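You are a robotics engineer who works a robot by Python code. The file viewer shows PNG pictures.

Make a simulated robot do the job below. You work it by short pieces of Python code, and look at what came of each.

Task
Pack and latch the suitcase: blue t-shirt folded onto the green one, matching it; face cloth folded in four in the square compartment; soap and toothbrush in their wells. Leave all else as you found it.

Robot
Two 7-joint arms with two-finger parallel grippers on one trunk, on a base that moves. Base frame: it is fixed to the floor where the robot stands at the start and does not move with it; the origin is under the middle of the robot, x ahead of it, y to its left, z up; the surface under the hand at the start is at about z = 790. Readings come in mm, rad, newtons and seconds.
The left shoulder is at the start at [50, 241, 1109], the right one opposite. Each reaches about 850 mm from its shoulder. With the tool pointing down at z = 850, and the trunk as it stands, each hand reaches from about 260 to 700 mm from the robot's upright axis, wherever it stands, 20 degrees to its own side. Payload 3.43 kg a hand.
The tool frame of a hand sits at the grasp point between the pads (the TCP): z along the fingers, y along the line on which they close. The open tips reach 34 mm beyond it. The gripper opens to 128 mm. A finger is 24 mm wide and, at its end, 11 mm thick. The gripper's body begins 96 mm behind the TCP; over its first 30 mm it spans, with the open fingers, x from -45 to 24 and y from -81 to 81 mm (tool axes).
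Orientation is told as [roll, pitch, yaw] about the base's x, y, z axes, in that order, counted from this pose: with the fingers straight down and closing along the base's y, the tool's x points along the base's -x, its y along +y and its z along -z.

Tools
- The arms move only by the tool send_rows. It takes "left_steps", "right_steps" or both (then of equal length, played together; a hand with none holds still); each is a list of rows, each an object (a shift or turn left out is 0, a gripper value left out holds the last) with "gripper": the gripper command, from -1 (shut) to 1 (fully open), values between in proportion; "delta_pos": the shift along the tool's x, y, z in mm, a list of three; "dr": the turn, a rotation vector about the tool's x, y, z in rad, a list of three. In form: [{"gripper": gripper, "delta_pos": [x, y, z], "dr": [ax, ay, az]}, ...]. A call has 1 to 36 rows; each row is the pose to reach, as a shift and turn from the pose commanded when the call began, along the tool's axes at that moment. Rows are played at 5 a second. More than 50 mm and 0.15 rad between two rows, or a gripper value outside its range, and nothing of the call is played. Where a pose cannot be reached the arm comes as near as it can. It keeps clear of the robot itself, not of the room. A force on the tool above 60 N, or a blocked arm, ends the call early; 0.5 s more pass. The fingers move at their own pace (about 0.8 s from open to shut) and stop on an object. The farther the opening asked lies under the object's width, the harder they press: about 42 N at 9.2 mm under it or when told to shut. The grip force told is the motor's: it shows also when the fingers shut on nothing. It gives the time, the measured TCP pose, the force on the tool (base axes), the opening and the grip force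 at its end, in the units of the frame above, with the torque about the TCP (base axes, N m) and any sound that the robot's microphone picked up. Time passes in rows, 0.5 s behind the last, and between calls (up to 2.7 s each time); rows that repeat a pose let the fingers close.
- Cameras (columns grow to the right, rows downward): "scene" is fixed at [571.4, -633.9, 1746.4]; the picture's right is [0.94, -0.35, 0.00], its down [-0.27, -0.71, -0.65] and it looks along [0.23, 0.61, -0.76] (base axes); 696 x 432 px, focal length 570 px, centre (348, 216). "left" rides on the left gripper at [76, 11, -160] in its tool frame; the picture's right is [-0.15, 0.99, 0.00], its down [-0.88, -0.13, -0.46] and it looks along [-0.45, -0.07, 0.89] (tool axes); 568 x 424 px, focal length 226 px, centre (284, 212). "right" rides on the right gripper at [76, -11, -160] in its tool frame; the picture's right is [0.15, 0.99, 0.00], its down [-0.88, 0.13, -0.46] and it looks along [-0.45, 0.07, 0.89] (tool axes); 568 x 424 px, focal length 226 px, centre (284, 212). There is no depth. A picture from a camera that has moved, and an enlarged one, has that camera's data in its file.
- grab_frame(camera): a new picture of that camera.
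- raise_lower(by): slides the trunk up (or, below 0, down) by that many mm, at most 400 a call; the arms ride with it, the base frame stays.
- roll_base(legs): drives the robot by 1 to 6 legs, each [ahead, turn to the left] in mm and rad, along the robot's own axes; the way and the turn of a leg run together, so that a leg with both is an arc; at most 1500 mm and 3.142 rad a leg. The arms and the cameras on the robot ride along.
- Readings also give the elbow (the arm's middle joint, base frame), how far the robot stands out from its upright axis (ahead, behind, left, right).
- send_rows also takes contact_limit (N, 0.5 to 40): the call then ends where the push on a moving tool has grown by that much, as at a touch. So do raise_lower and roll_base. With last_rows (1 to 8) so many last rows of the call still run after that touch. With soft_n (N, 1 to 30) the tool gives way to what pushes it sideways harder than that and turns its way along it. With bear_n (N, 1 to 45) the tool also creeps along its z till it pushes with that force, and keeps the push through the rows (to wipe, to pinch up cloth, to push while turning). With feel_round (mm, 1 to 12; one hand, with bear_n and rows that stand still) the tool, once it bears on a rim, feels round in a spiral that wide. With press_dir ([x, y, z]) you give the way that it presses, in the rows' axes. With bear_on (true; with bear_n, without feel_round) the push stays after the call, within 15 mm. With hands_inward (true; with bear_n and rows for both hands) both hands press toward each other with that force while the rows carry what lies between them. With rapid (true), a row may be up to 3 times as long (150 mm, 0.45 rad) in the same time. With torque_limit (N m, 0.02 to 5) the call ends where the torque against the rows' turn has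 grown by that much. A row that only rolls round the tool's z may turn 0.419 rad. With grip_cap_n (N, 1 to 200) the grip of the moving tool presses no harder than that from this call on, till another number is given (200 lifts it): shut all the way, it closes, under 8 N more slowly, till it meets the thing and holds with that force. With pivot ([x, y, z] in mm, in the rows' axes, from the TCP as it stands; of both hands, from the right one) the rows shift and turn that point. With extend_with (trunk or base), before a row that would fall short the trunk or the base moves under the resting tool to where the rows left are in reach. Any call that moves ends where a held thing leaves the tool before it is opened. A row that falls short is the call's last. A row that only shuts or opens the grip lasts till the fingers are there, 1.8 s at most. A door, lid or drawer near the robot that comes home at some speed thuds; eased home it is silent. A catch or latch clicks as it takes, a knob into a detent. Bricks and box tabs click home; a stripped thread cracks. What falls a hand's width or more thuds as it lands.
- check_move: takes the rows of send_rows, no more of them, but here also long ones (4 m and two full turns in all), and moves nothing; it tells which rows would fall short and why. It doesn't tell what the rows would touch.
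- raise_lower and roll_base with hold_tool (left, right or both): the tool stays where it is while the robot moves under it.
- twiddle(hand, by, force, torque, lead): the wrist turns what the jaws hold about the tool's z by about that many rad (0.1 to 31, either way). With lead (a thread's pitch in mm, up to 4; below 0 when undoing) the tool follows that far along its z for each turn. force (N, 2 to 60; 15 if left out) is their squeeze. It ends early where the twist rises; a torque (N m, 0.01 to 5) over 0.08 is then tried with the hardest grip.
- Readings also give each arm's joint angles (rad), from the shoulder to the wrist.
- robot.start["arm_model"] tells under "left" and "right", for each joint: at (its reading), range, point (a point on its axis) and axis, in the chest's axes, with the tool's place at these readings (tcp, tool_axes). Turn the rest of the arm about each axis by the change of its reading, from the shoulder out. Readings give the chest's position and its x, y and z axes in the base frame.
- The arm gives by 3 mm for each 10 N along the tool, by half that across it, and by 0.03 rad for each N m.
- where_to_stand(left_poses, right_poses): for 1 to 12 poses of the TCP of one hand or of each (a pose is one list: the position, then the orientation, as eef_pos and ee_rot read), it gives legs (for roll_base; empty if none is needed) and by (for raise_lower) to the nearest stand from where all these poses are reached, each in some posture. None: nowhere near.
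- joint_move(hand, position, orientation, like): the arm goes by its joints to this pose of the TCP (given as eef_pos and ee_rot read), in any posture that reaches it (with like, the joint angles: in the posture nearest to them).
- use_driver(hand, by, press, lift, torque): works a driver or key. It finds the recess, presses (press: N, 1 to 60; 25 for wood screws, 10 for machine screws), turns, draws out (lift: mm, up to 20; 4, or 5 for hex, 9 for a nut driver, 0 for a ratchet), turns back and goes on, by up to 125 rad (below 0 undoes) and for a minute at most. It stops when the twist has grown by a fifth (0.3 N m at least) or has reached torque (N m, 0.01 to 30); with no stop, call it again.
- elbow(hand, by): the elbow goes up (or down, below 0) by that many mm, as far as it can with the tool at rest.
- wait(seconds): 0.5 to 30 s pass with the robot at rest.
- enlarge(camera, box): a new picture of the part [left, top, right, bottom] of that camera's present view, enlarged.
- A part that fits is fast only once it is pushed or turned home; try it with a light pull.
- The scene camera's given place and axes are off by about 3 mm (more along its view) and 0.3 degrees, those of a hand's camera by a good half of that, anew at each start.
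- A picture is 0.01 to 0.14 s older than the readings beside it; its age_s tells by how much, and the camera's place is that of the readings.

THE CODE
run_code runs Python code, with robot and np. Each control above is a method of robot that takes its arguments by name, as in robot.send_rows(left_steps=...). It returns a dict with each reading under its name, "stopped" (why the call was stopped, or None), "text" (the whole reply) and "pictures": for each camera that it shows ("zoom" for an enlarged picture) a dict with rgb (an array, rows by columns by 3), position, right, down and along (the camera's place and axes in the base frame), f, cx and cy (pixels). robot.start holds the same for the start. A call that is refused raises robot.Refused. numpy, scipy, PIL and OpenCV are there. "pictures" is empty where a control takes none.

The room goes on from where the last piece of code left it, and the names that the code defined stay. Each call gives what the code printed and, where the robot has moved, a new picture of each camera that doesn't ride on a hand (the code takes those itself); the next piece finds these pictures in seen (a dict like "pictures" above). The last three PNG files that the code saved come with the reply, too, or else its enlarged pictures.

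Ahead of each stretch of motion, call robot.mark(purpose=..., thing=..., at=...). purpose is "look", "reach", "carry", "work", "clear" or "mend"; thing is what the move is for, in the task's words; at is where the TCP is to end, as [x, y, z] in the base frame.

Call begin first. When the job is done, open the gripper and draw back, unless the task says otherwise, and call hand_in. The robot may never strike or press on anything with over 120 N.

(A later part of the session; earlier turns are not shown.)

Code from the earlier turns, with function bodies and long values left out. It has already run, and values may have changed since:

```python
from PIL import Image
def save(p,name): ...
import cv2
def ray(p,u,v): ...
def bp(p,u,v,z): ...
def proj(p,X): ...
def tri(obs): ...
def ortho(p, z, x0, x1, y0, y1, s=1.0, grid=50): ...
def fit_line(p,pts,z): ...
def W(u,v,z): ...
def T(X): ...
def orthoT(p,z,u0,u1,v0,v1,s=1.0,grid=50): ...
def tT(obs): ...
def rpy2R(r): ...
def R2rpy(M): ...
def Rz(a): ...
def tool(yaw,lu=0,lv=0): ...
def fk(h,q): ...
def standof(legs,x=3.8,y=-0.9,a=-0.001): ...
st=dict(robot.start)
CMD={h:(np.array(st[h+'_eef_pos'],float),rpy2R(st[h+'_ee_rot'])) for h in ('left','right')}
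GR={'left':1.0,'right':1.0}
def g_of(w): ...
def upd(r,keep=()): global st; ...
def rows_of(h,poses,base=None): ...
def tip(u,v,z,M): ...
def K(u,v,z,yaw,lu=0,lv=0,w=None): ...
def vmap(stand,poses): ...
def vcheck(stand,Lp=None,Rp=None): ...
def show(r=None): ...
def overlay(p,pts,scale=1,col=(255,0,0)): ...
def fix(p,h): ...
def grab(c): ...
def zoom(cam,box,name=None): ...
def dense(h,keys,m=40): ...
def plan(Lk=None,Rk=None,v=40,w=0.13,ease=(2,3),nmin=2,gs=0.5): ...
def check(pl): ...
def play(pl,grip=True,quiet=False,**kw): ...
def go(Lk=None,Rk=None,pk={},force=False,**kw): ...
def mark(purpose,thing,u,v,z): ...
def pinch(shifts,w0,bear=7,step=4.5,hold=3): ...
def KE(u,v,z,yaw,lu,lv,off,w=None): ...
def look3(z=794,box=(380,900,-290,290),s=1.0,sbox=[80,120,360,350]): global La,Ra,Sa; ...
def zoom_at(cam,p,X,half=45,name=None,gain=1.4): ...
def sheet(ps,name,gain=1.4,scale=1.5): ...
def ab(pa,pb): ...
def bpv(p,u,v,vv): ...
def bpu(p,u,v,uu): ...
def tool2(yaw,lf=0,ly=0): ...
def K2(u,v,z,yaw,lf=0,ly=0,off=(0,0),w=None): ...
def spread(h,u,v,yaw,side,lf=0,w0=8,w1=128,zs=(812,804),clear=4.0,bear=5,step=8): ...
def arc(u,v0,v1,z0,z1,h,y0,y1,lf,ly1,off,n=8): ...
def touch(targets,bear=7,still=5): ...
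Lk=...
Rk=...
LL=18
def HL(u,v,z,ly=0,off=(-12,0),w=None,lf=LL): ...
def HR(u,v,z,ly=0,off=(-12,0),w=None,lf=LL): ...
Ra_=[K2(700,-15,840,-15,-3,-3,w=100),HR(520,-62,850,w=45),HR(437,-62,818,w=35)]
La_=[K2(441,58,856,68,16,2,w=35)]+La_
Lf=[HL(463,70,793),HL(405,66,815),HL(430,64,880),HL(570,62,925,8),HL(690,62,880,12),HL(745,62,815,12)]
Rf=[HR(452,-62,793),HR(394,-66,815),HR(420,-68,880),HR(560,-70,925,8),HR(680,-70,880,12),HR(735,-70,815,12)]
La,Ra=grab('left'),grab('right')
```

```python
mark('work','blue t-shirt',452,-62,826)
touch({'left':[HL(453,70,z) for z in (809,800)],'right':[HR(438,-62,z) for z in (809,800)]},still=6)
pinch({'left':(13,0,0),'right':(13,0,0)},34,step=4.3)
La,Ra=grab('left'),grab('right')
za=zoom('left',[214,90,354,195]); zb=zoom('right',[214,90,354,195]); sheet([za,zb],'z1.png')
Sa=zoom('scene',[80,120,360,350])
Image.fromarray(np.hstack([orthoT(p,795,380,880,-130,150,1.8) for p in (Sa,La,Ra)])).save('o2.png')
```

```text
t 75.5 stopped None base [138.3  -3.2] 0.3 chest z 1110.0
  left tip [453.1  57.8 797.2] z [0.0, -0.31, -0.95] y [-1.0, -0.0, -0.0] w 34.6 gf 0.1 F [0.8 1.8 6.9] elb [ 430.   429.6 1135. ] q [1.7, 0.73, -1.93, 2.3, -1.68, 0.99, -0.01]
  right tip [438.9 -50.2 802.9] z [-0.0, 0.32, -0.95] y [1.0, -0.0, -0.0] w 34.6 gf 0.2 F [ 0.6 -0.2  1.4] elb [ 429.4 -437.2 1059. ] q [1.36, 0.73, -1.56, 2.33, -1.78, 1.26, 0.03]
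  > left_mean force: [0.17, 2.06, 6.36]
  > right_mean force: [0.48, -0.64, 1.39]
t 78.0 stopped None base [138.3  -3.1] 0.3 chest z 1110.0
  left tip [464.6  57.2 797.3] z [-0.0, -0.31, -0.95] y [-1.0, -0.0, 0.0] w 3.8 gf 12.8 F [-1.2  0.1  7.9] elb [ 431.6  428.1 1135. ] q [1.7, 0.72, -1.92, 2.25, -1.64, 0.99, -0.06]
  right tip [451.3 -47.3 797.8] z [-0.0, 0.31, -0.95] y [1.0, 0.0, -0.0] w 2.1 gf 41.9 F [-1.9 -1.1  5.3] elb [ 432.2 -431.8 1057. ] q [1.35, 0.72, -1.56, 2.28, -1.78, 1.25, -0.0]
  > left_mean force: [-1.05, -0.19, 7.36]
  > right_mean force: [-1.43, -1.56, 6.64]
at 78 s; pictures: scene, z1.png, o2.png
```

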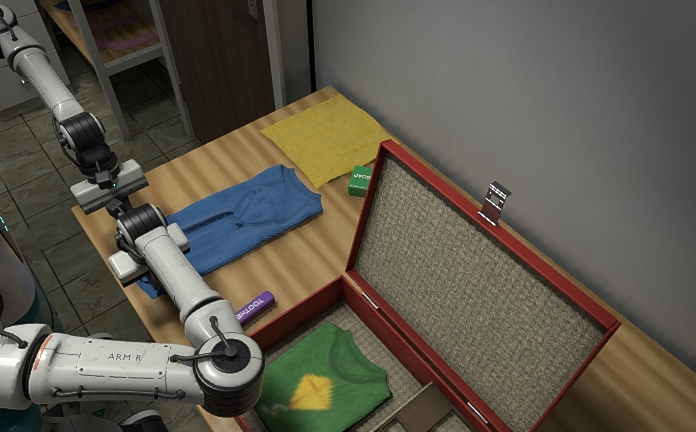

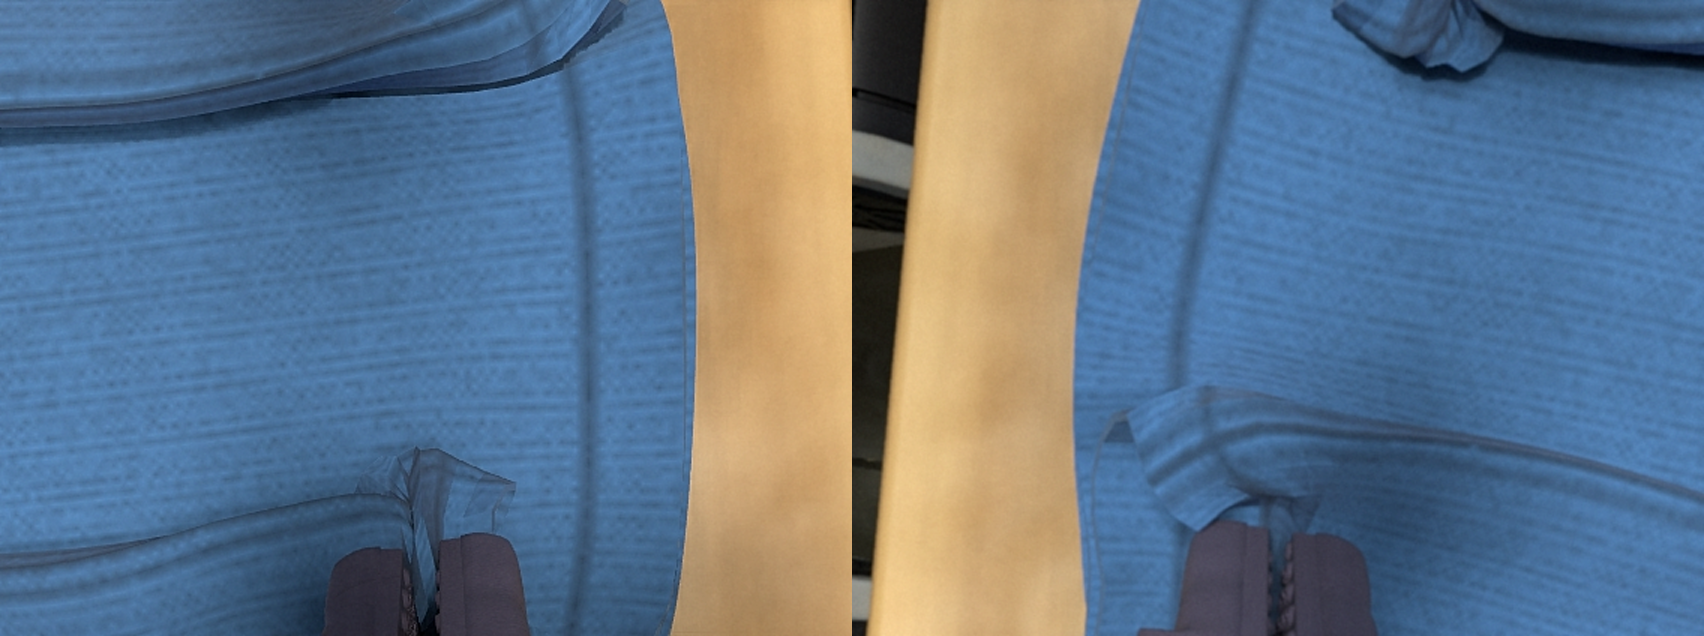

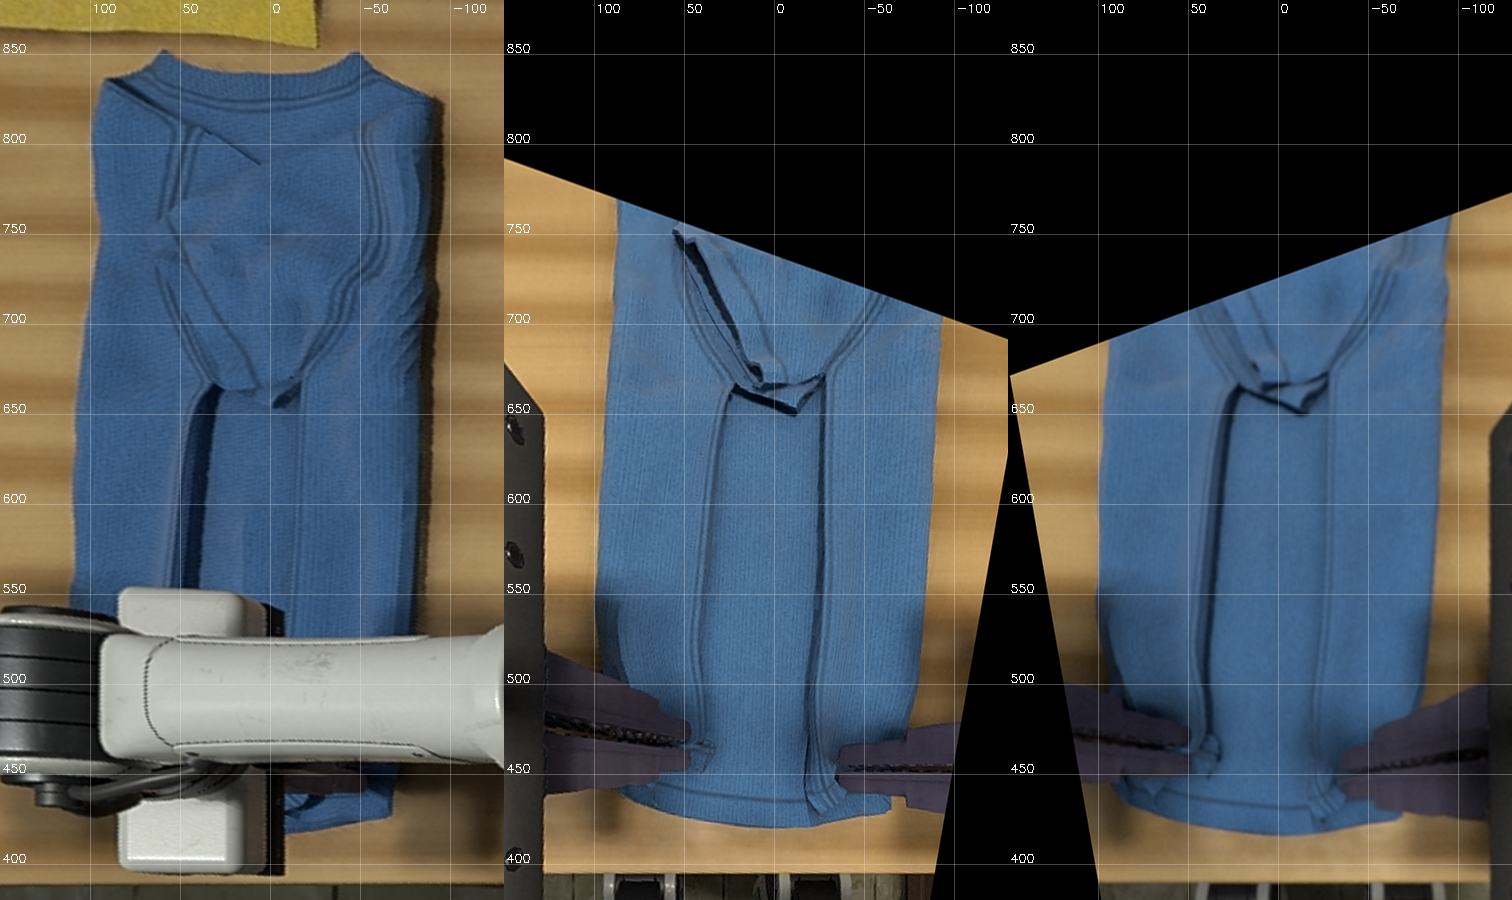

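```python
Lf=[HL(412,68,812),HL(418,68,862),HL(480,67,922,3),HL(580,66,930,6),HL(660,65,885,8),HL(695,65,838,8)]
Rf=[HR(398,-62,812),HR(405,-65,865),HR(473,-68,930,3),HR(580,-71,940,6),HR(668,-72,892,8),HR(708,-73,838,8)]
mark('work','blue t-shirt',705,-72,870)
go(Lf,Rf,pk=dict(v=22,w=0.08))
look3(box=(450,900,-170,170),s=1.7)
```

```text
25 rows; every row is in reach
t 83.4 stopped None base [138.3  -3.1] 0.3 chest z 1108.8
  left tip [695.9  54.6 838.2] z [0.14, -0.3, -0.94] y [-0.99, -0.04, -0.13] w 3.8 gf 12.2 F [ 1.2  1.6 -1.3] elb [ 469.7  366.6 1134. ] q [1.67, 0.49, -1.78, 1.46, -1.39, 1.09, -0.62]
  right tip [708.8 -62.1 839.3] z [0.14, 0.31, -0.94] y [0.99, -0.04, 0.13] w 2.1 gf 42.0 F [-0.3  0.5  0.5] elb [ 472.8 -370.3 1077. ] q [1.45, 0.48, -1.44, 1.4, -1.61, 1.3, -0.65]
at 84 s; pictures: scene, z1.png, o2.png, o3.png
```

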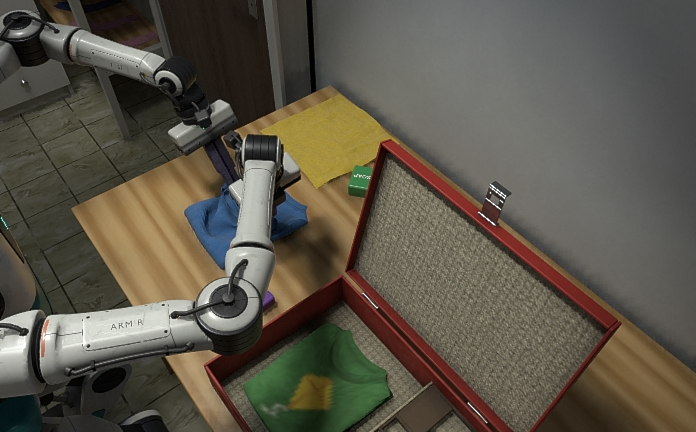

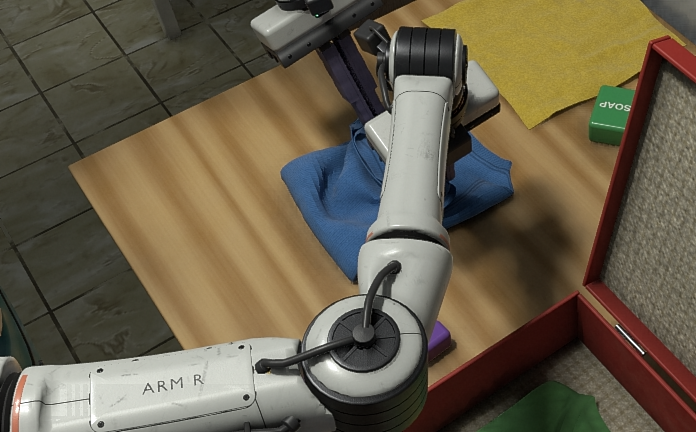

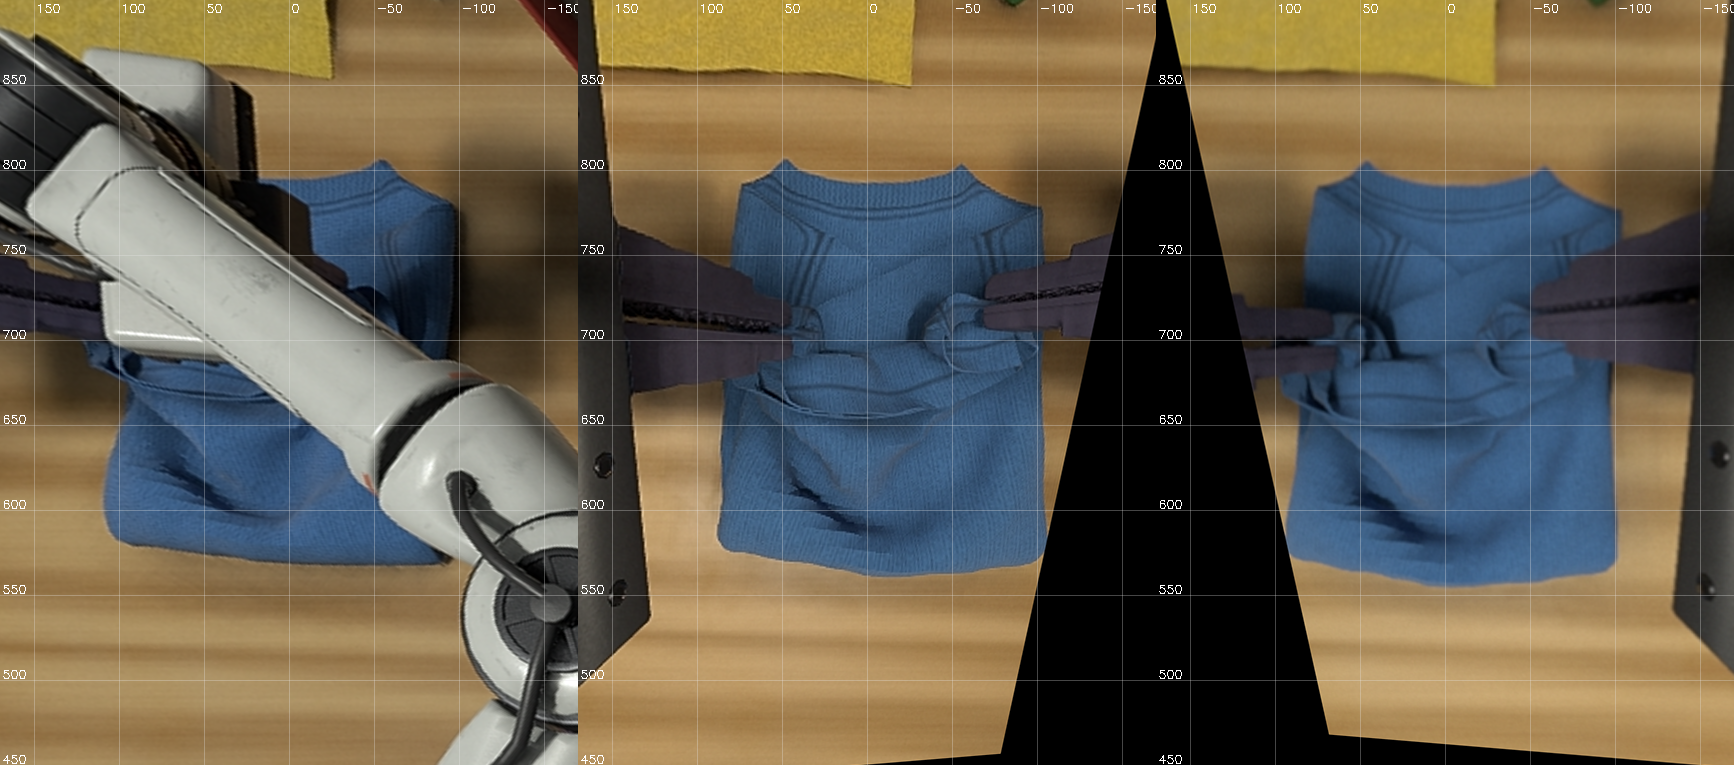

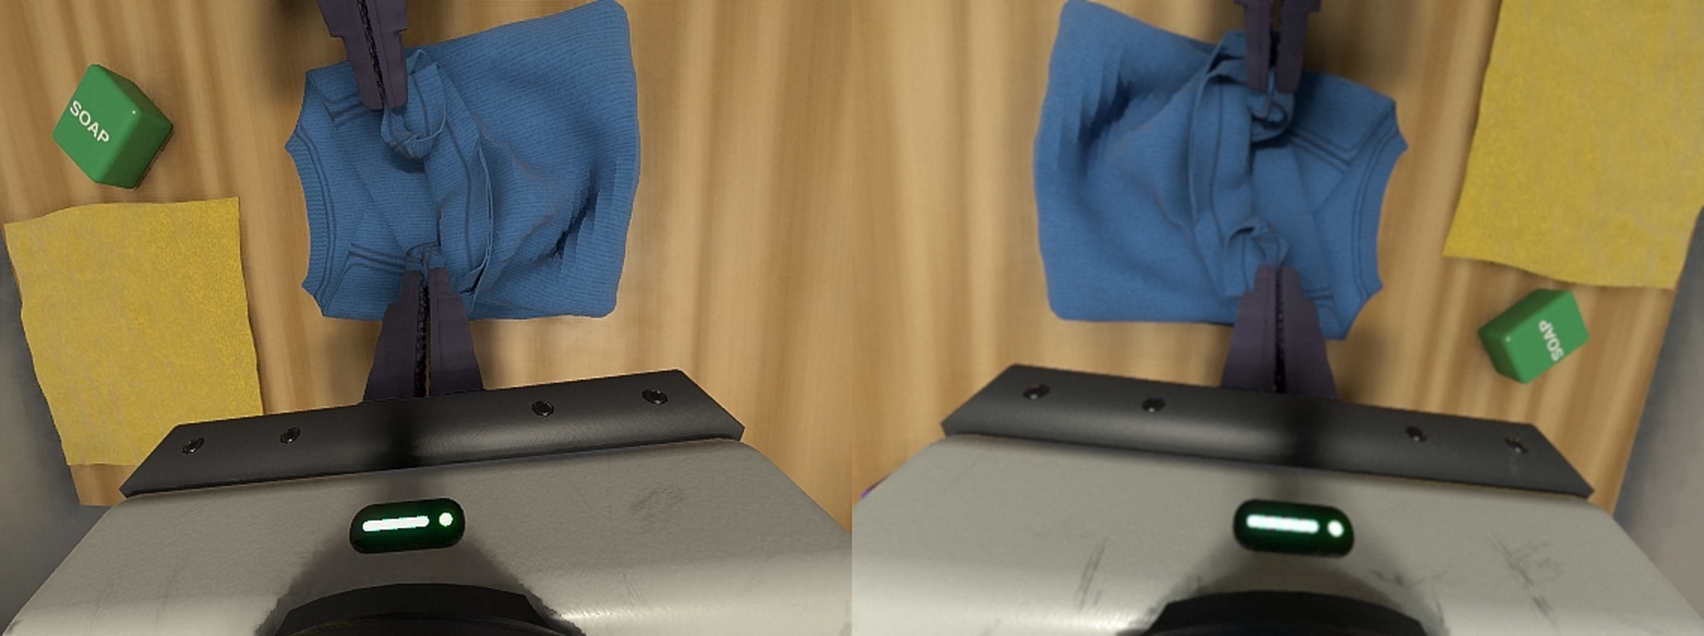

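```python
mark('work','blue t-shirt',748,-74,850)
go([HL(718,66,830,6),HL(735,66,818,3)],[HR(733,-75,830,6),HR(752,-76,818,3)],pk=dict(v=14,w=0.08))
look3(z=802,box=(500,860,-150,150),s=1.9)
```

```text
7 rows; every row is in reach
t 86.3 stopped None base [138.3  -3.2] 0.3 chest z 1108.8
  left tip [735.3  55.7 818.1] z [0.05, -0.31, -0.95] y [-1.0, -0.02, -0.05] w 3.8 gf 12.1 F [0.4 1.9 0.1] elb [ 486.1  322.5 1111. ] q [1.59, 0.34, -1.73, 1.08, -1.27, 1.2, -0.88]
  right tip [752.6 -64.4 819.4] z [0.05, 0.31, -0.95] y [1.0, -0.02, 0.05] w 2.1 gf 42.1 F [-1.3 -0.8  1.9] elb [ 489.5 -317.9 1072. ] q [1.44, 0.3, -1.42, 0.97, -1.52, 1.36, -0.92]
at 86 s; pictures: scene, z1.png, o2.png, o3.png
```

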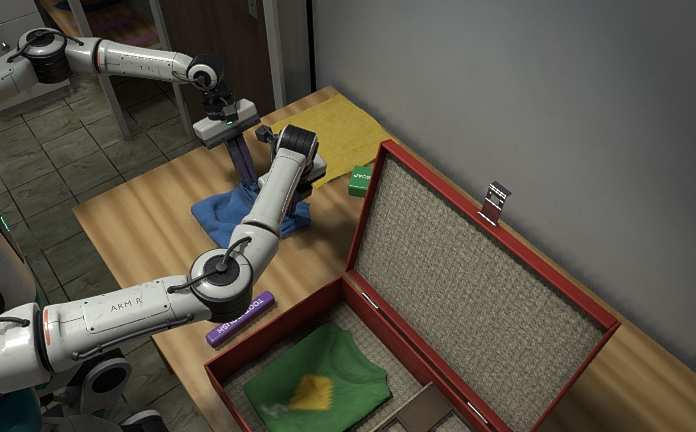

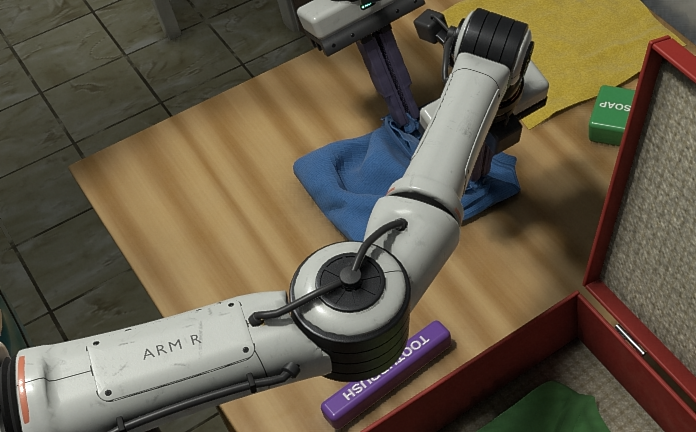

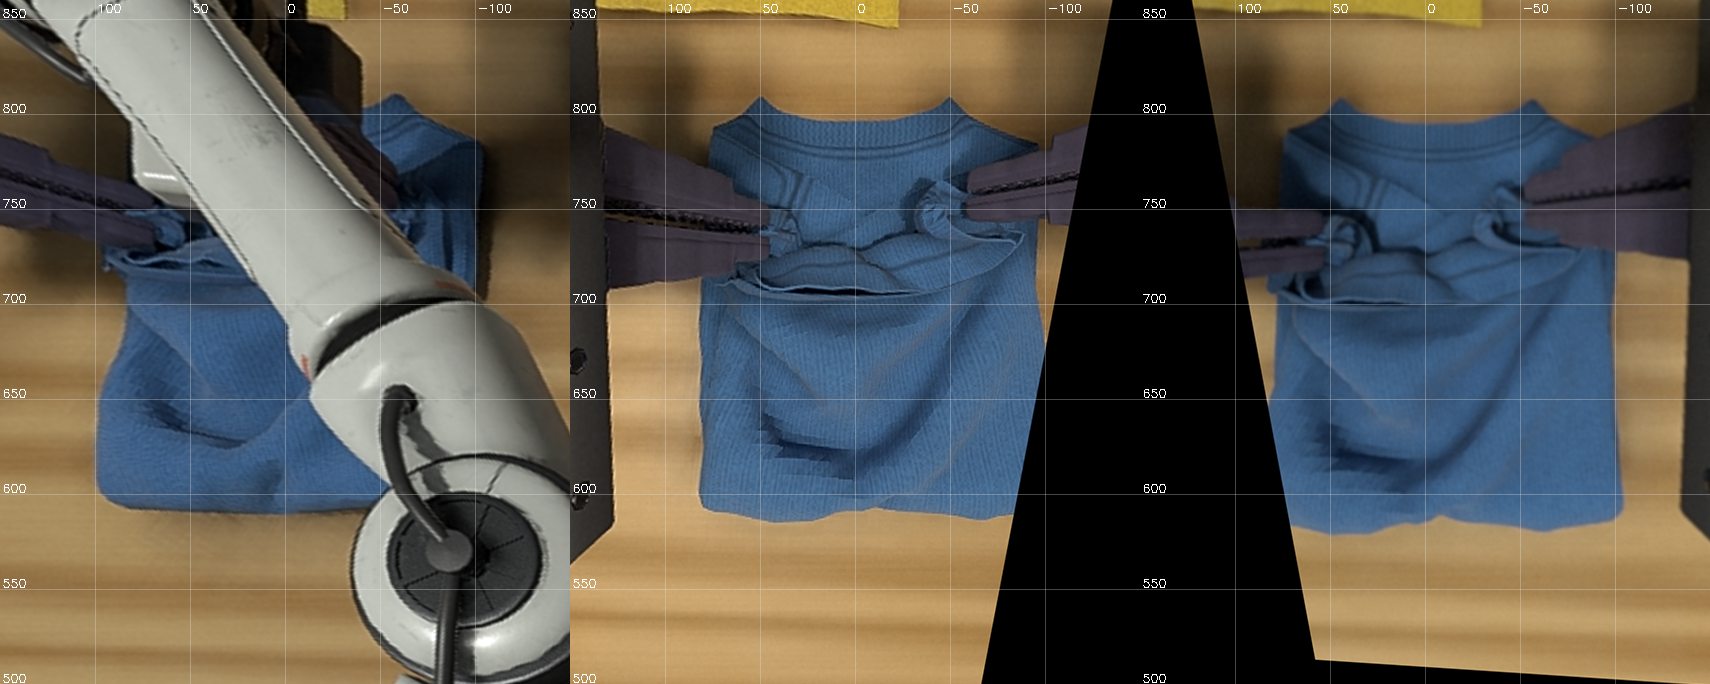

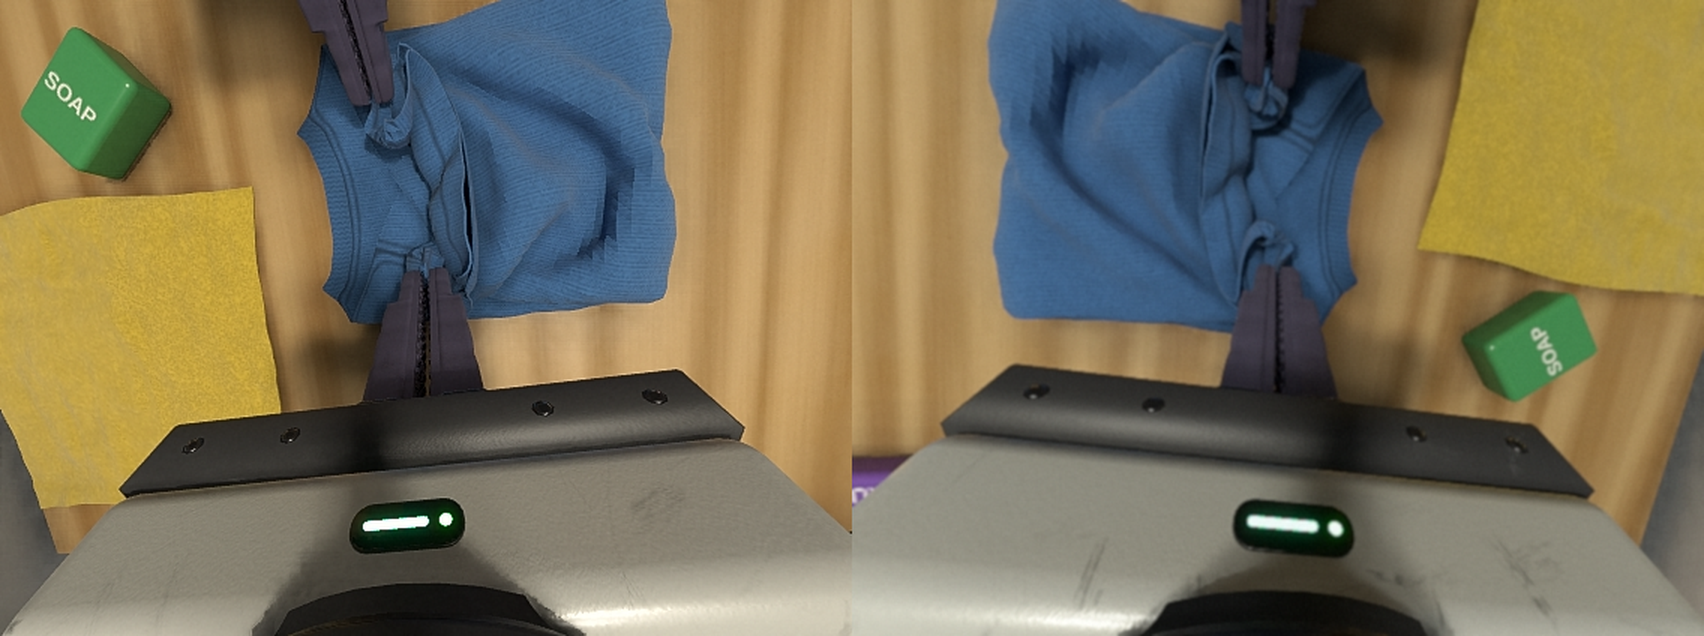

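```python
def touch(targets,bear=7,still=5,quiet=False):
    args={}
    for h,ks in targets.items():
        ps=[k[:2] for k in ks]; args[h+'_steps']=rows_of(h,ps+[ps[-1]]*still)
    keep=[h for h in CMD if h not in targets]
    r=robot.send_rows(bear_n=bear,**args); upd(r,keep=keep)
    for _ in range(2):
        if all(-np.array(r[h+'_ft_force'])@CMD[h][1][:,2]>0.5*bear for h in targets): break
        print('not yet pressing',[(h,r[h+'_ft_force']) for h in targets])
        r=robot.send_rows(bear_n=bear,**{h+'_steps':[{'delta_pos':[0,0,0]}]*4 for h in targets}); upd(r,keep=keep)
    if not quiet: show(r)
    return r
def spread2(spec,w0=8,w1=128,zs=(815,807),clear=8.0,tmax=10,bear=5,step=8):
    """spec: hand -> (u,v,yaw,side,lf,xoff)"""
    touch({h:[K2(u,v,z,yaw,lf,side*tmax,(xo,side*w0/2)) for z in zs] for h,(u,v,yaw,side,lf,xo) in spec.items()},bear=bear,still=4,quiet=True)
    ws=list(np.arange(w0+step,w1-2,step))+[w1]*2; args={}
    for h,(u,v,yaw,side,lf,xo) in spec.items():
        p0,M0=CMD[h]; pu,pv,zpin=T(p0+M0@np.array([xo,side*w0/2,34.])); print(h,'pin',round(pu,1),round(pv,1),round(zpin,1),st[h+'_ft_force'])
        ps=[]
        for i,w in enumerate(ws):
            wl=ws[i-1] if i else w0
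            k_=K2(pu,pv,zpin,yaw,lf,side*min(tmax,np.degrees(np.arctan(clear/wl))),(xo,side*wl/2)); ps.append((k_[0],k_[1],g_of(w)))
        args[h+'_steps']=rows_of(h,ps); GR[h]=g_of(w1)
    r=robot.send_rows(bear_n=bear,**args); upd(r,keep=[h for h in CMD if h not in spec]); show()
mark('clear','blue t-shirt',655,-64,860)
Lk=[HL(738,66,821,3,w=24),HL(738,68,852,3,w=26),HL(695,62,862,7,w=16),K2(655,56,832,90,LL,10,(-12,4),w=8)]
Rk=[HR(755,-76,821,3,w=24),HR(755,-78,852,3,w=26),HR(705,-74,862,7,w=16),K2(660,-70,832,-90,LL,-10,(-12,-4),w=8)]
go(Lk,Rk,pk=dict(v=28,w=0.12,gs=0.14,ease=(1,2)))
look3(z=805,box=(500,860,-150,150),s=1.9)
```

```text
10 rows; every row is in reach
t 89.4 stopped None base [138.3  -3.2] 0.3 chest z 1109.2
  left tip [660.4  45.9 833. ] z [0.17, -0.31, -0.94] y [-0.99, -0.06, -0.16] w 8.0 gf 0.0 F [ 0.   0.4 -1.1] elb [ 460.9  381.9 1140. ] q [1.7, 0.54, -1.82, 1.66, -1.49, 1.03, -0.44]
  right tip [664.5 -59.1 833.6] z [0.17, 0.3, -0.94] y [0.99, -0.05, 0.16] w 8.4 gf 0.0 F [-0.3 -1.4  2. ] elb [ 459.6 -395.3 1074. ] q [1.43, 0.57, -1.46, 1.66, -1.69, 1.26, -0.46]
at 89 s; pictures: scene, z1.png, o2.png, o3.png
```

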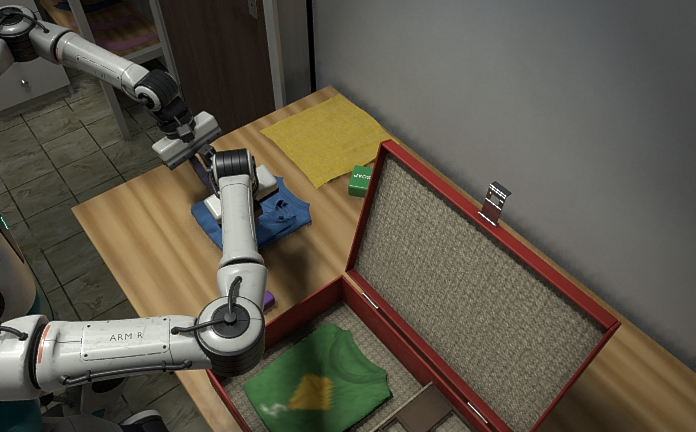

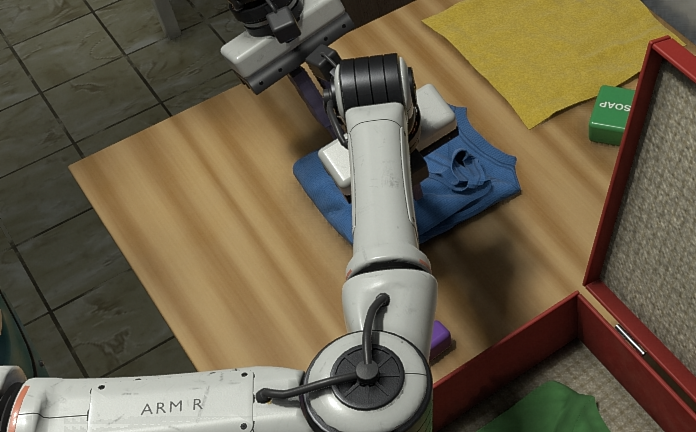

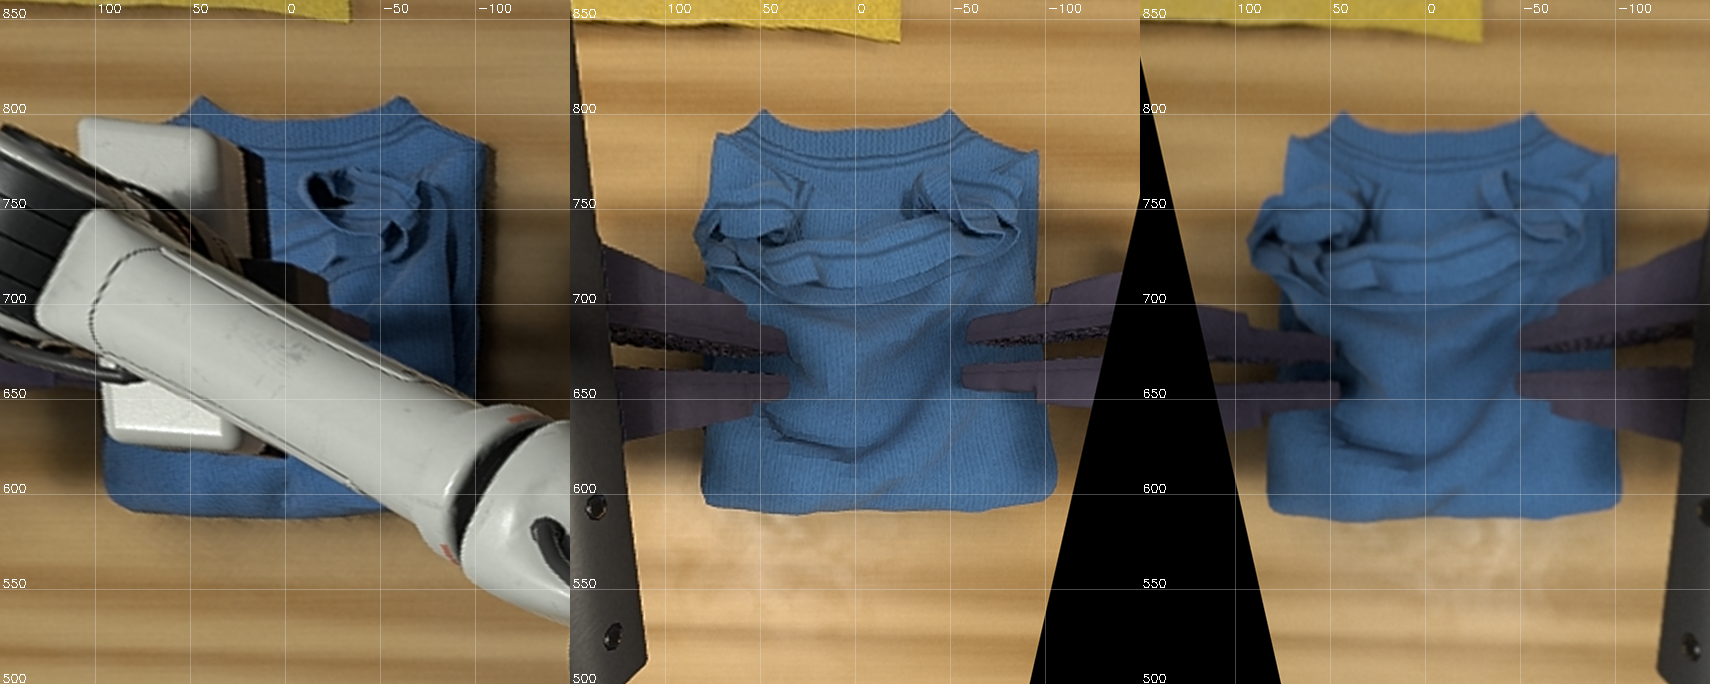

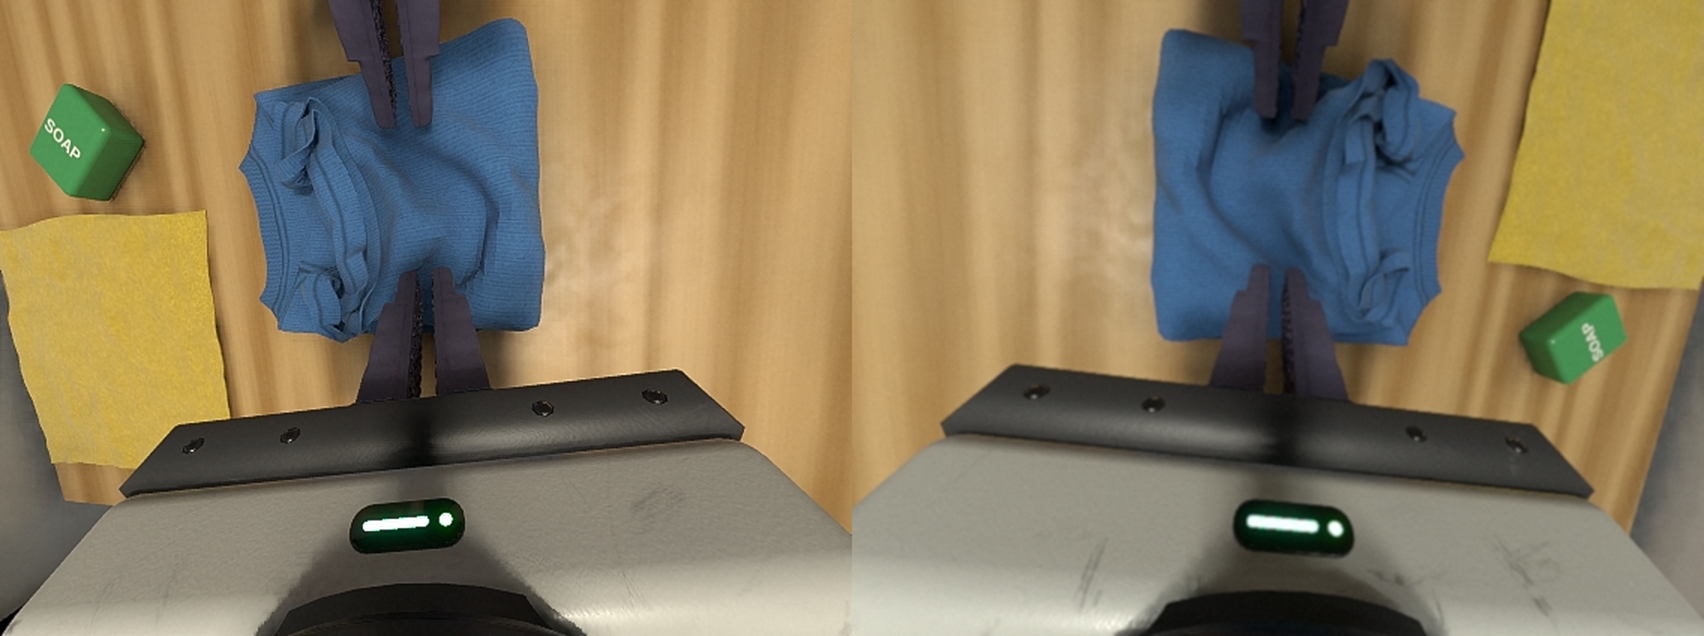

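```python
mark('work','blue t-shirt',726,-68,836)
spread2({'left':(660,56,90,1,LL,-12),'right':(666,-70,-90,-1,LL,-12)},zs=(816,806),clear=8.0)
look3(z=805,box=(500,860,-150,150),s=1.9)
```

```text
not yet pressing [('left', [-1.2, 2.4, 4.8]), ('right', [0.8, -1.4, 0.3])]
not yet pressing [('left', [-1.0, 2.4, 4.0]), ('right', [-1.2, -0.8, 0.8])]
left pin 662.0 55.1 797.3 [-1.5, 2.3, 5.1]
right pin 666.8 -69.4 802.4 [-0.3, -0.8, 1.9]
t 97.6 stopped None base [138.3  -3.1] 0.3 chest z 1109.2
  left tip [725.4  44.3 803.9] z [0.06, -0.31, -0.95] y [-1.0, -0.02, -0.06] w 127.7 gf 0.3 F [-0.7  1.5  3.9] elb [ 486.1  322.5 1105. ] q [1.57, 0.34, -1.74, 1.13, -1.31, 1.16, -0.83]
  right tip [730.6 -59.9 810.2] z [0.07, 0.31, -0.95] y [1.0, -0.02, 0.06] w 128.1 gf 0.1 F [-1.2 -1.   1.6] elb [ 483.4 -336.9 1065. ] q [1.41, 0.37, -1.43, 1.14, -1.56, 1.32, -0.82]
at 98 s; pictures: scene, z1.png, o2.png, o3.png
```

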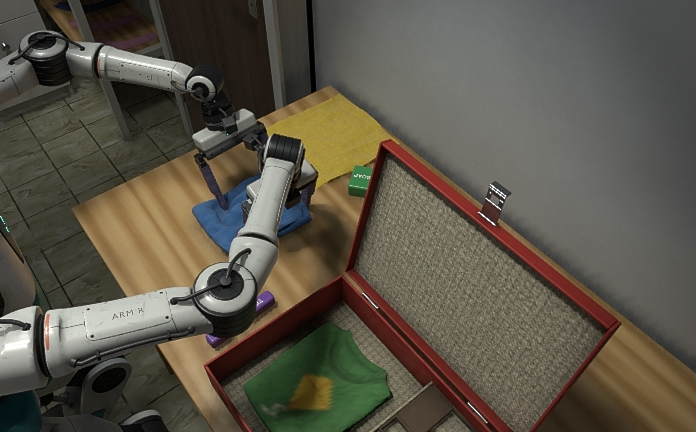

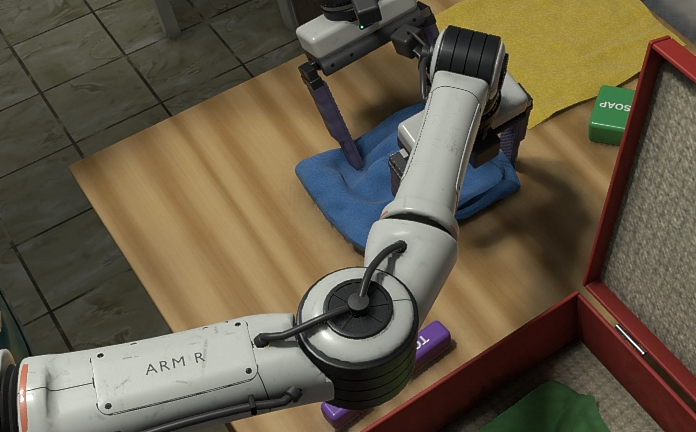

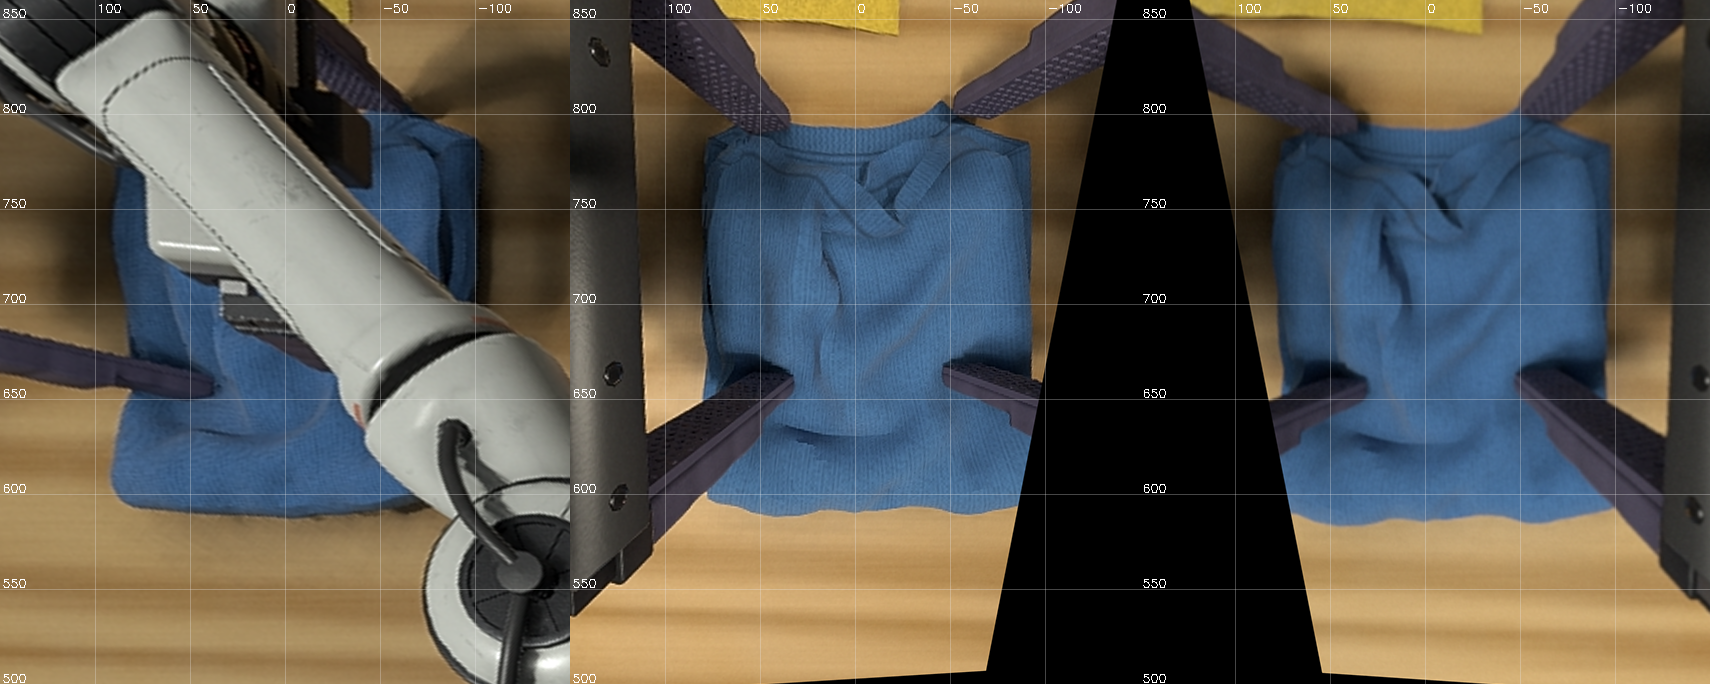

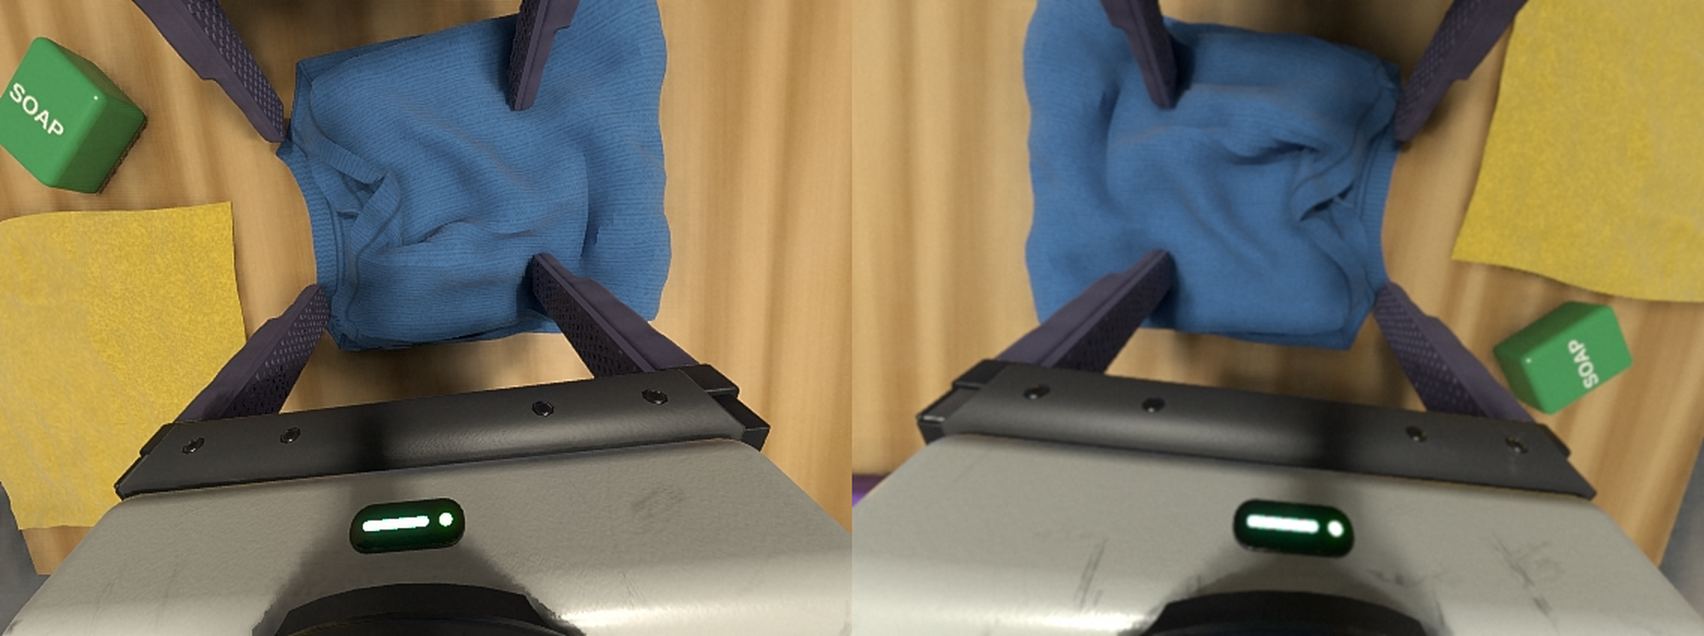

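```python
def cam_of(h,p0,M0):
    s=1 if h=='left' else -1
    al=np.array([-0.45,-0.07*s,0.89]); rt=np.array([-0.15*s,0.99,0]); al/=np.linalg.norm(al); rt-=al*(rt@al); rt/=np.linalg.norm(rt); dn=np.cross(al,rt)
    return dict(position=p0+M0@np.array([76,11*s,-160.]),right=M0@rt,down=M0@dn,along=M0@al,f=225.7,cx=284.,cy=212.)
k_=K2(424,-63,803,0,3,46,(0,2)); cf=cam_of('left',k_[0],k_[1]); print(T(cf['position']))
print('cab top corner (near table, near robot)',[T(bp(cf,232/1.5,121/1.5,z)) for z in (700,720,740)])
print('cab top far corner',T(bp(cf,167/1.5,157/1.5,720)))
print('fan base pts',[T(bp(cf,u/1.5,v/1.5,725)) for u,v in [(166,116),(160,80),(130,10),(130,70)]])
for vv in (-650,-720,-800):
    print(vv,'column',bpv(cf,110/1.5,30/1.5,vv),bpv(cf,45/1.5,45/1.5,vv),'cage',bpv(cf,40/1.5,60/1.5,vv),bpv(cf,0,125/1.5,vv))
show()
Sg=zoom('scene',[230,305,410,432]); Image.fromarray(orthoT(Sg,806,420,740,-600,-280,3,25)).save('o.png')
```

```text
[354.8  82.8 935.1]
cab top corner (near table, near robot) [array([ 253.3, -648.9,  700. ]), array([ 261.9, -586.7,  720. ]), array([ 270.6, -524.4,  740. ])]
cab top far corner [  259.5 -1245.7   720. ]
fan base pts [array([  187.5, -1026.6,   725. ]), array([ 130.4, -951.7,  725. ]), array([  -0.4, -987.9,  725. ]), array([   45.3, -1251.6,   725. ])]
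-650 column [ 138.2 -650.   824.5] [ 162.2 -650.   901.2] cage [ 179.1 -650.   913.1] [ 252.2 -650.   981. ]
-720 column [ 117.5 -720.   814. ] [ 143.8 -720.   897.9] cage [ 162.4 -720.   911. ] [ 242.4 -720.   985.4]
-800 column [  93.9 -800.   801.9] [ 122.8 -800.   894.2] cage [ 143.2 -800.   908.6] [ 231.2 -800.   990.4]
t 97.6 stopped None base [138.3  -3.1] 0.3 chest z 1109.2
  left tip [725.4  44.3 803.9] z [0.06, -0.31, -0.95] y [-1.0, -0.02, -0.06] w 127.7 gf 0.3 F [-0.7  1.5  3.9] elb [ 486.1  322.5 1105. ] q [1.57, 0.34, -1.74, 1.13, -1.31, 1.16, -0.83]
  right tip [730.6 -59.9 810.2] z [0.07, 0.31, -0.95] y [1.0, -0.02, 0.06] w 128.1 gf 0.1 F [-1.2 -1.   1.6] elb [ 483.4 -336.9 1065. ] q [1.41, 0.37, -1.43, 1.14, -1.56, 1.32, -0.82]
at 98 s; pictures: o.png
```

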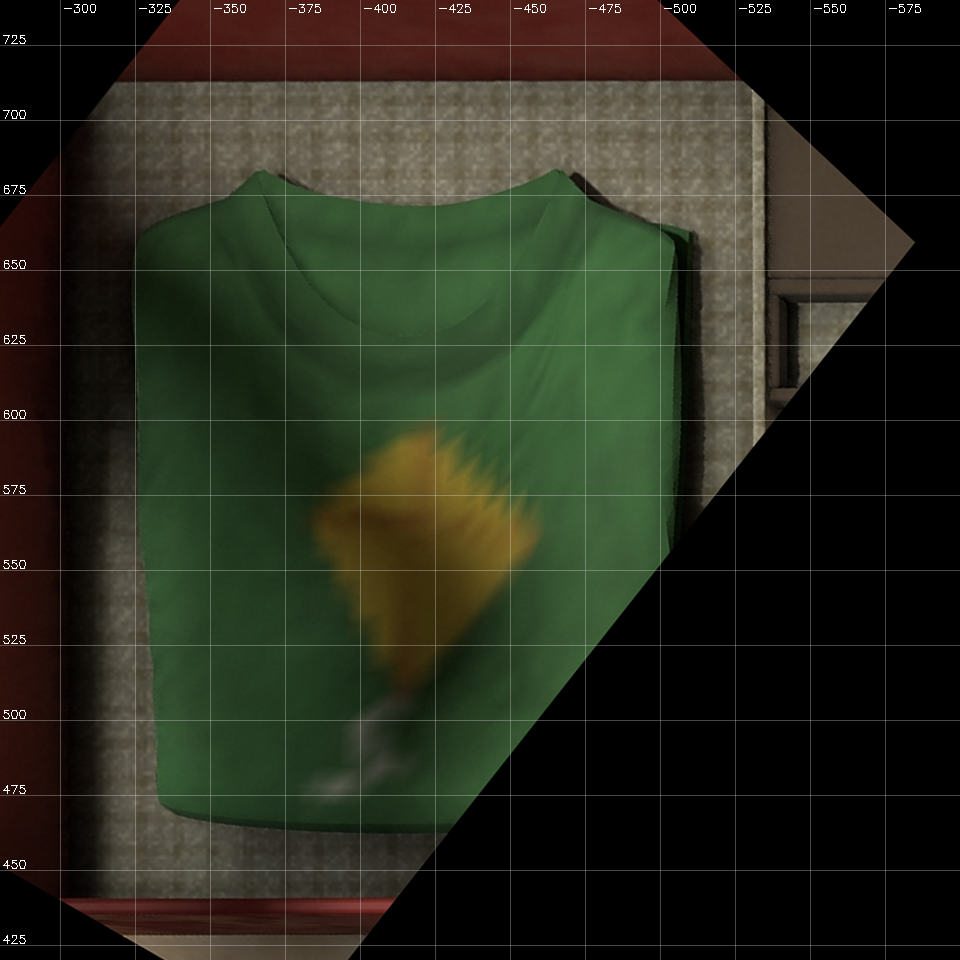

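```python
def gray(im): return cv2.cvtColor(im,cv2.COLOR_RGB2GRAY).astype(np.float32)
def sweep(pa,pb,box,zs,s=1.0,win=15):
    best=None; sc=[]
    for z in zs:
        A=gray(orthoT(pa,z,*box,s,0)); B=gray(orthoT(pb,z,*box,s,0))
        A=cv2.GaussianBlur(A,(0,0),1.2*s); B=cv2.GaussianBlur(B,(0,0),0.6*s)
        f=lambda x: cv2.GaussianBlur(x,(0,0),win/2.5*s)
        ma,mb=f(A),f(B); cov=f(A*B)-ma*mb; va=f(A*A)-ma*ma; vb=f(B*B)-mb*mb
        sc.append(cov/np.sqrt((va+1)*(vb+1)))
    sc=np.array(sc); return np.array(zs)[sc.argmax(0)],sc.max(0)
box=(560,830,-120,110)
Hh,Sc=sweep(La,Ra,box,np.arange(788,845,1.5),s=1.0,win=17)
us=np.arange(box[1],box[0],-1); vs=np.arange(box[3],box[2],-1)
print('     ',' '.join('%4d'%v for v in vs[20:-10:15]))
for i in range(15,len(us)-15,15): print('%4d '%us[i],' '.join(('%4d'%Hh[i,j]) if Sc[i,j]>0.55 else '   .' for j in range(20,len(vs)-10,15)))
Sf=grab('scene'); e=zoom_at('scene',Sf,W(660,0,800),48); sheet([e],'z3.png',1.4,2)
```

```text
90   75   60   45   30   15    0  -15  -30  -45  -60  -75  -90 -105
 815     .    .  794  800  794  797  806  806  788  788  807  830  789  788
 800   788  791  843  794  789  791  804  789  788  788  834  791  795  788
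 785   801  801  804    .  795  801  815  806  806  797  795  795  797  789
 770   801  806  812  812  803  815  843  843  812  807  800  797  795  824
 755   801  809  810  815  818  813  816    .  812  809  801  798  798    .
 740     .  810  809  816  827  818  819  822  807  804  806  800  792  789
 725     .  803  812  821  824  818  806  798  803  806    .  800  794  791
 710     .  800  810  821  828  815  812  800  803  810    .  798  794    .
 695     .  798  807  818  821  815  812  800  806  806  800  803  792    .
 680     .  798  804  812  816  819  815  806  804  795  788  788  789    .
 665     .  795  801  809  807  837  815  807  798  791  788  788  795    .
 650     .  791  803  806  798  842  836    .  801  794  822  797    .    .
 635     .    .  806  830  839  839  843  801  806  813  810  801    .    .
 620     .  788  788  813  824  824  825  818  803  815  813    .    .    .
 605     .    .  788  810  816  798  795  788  836  830  803  795    .    .
 590     .    .  788  798  789  788  806  804  810  812  803  788    .    .
at 98 s; pictures: z3.png
```

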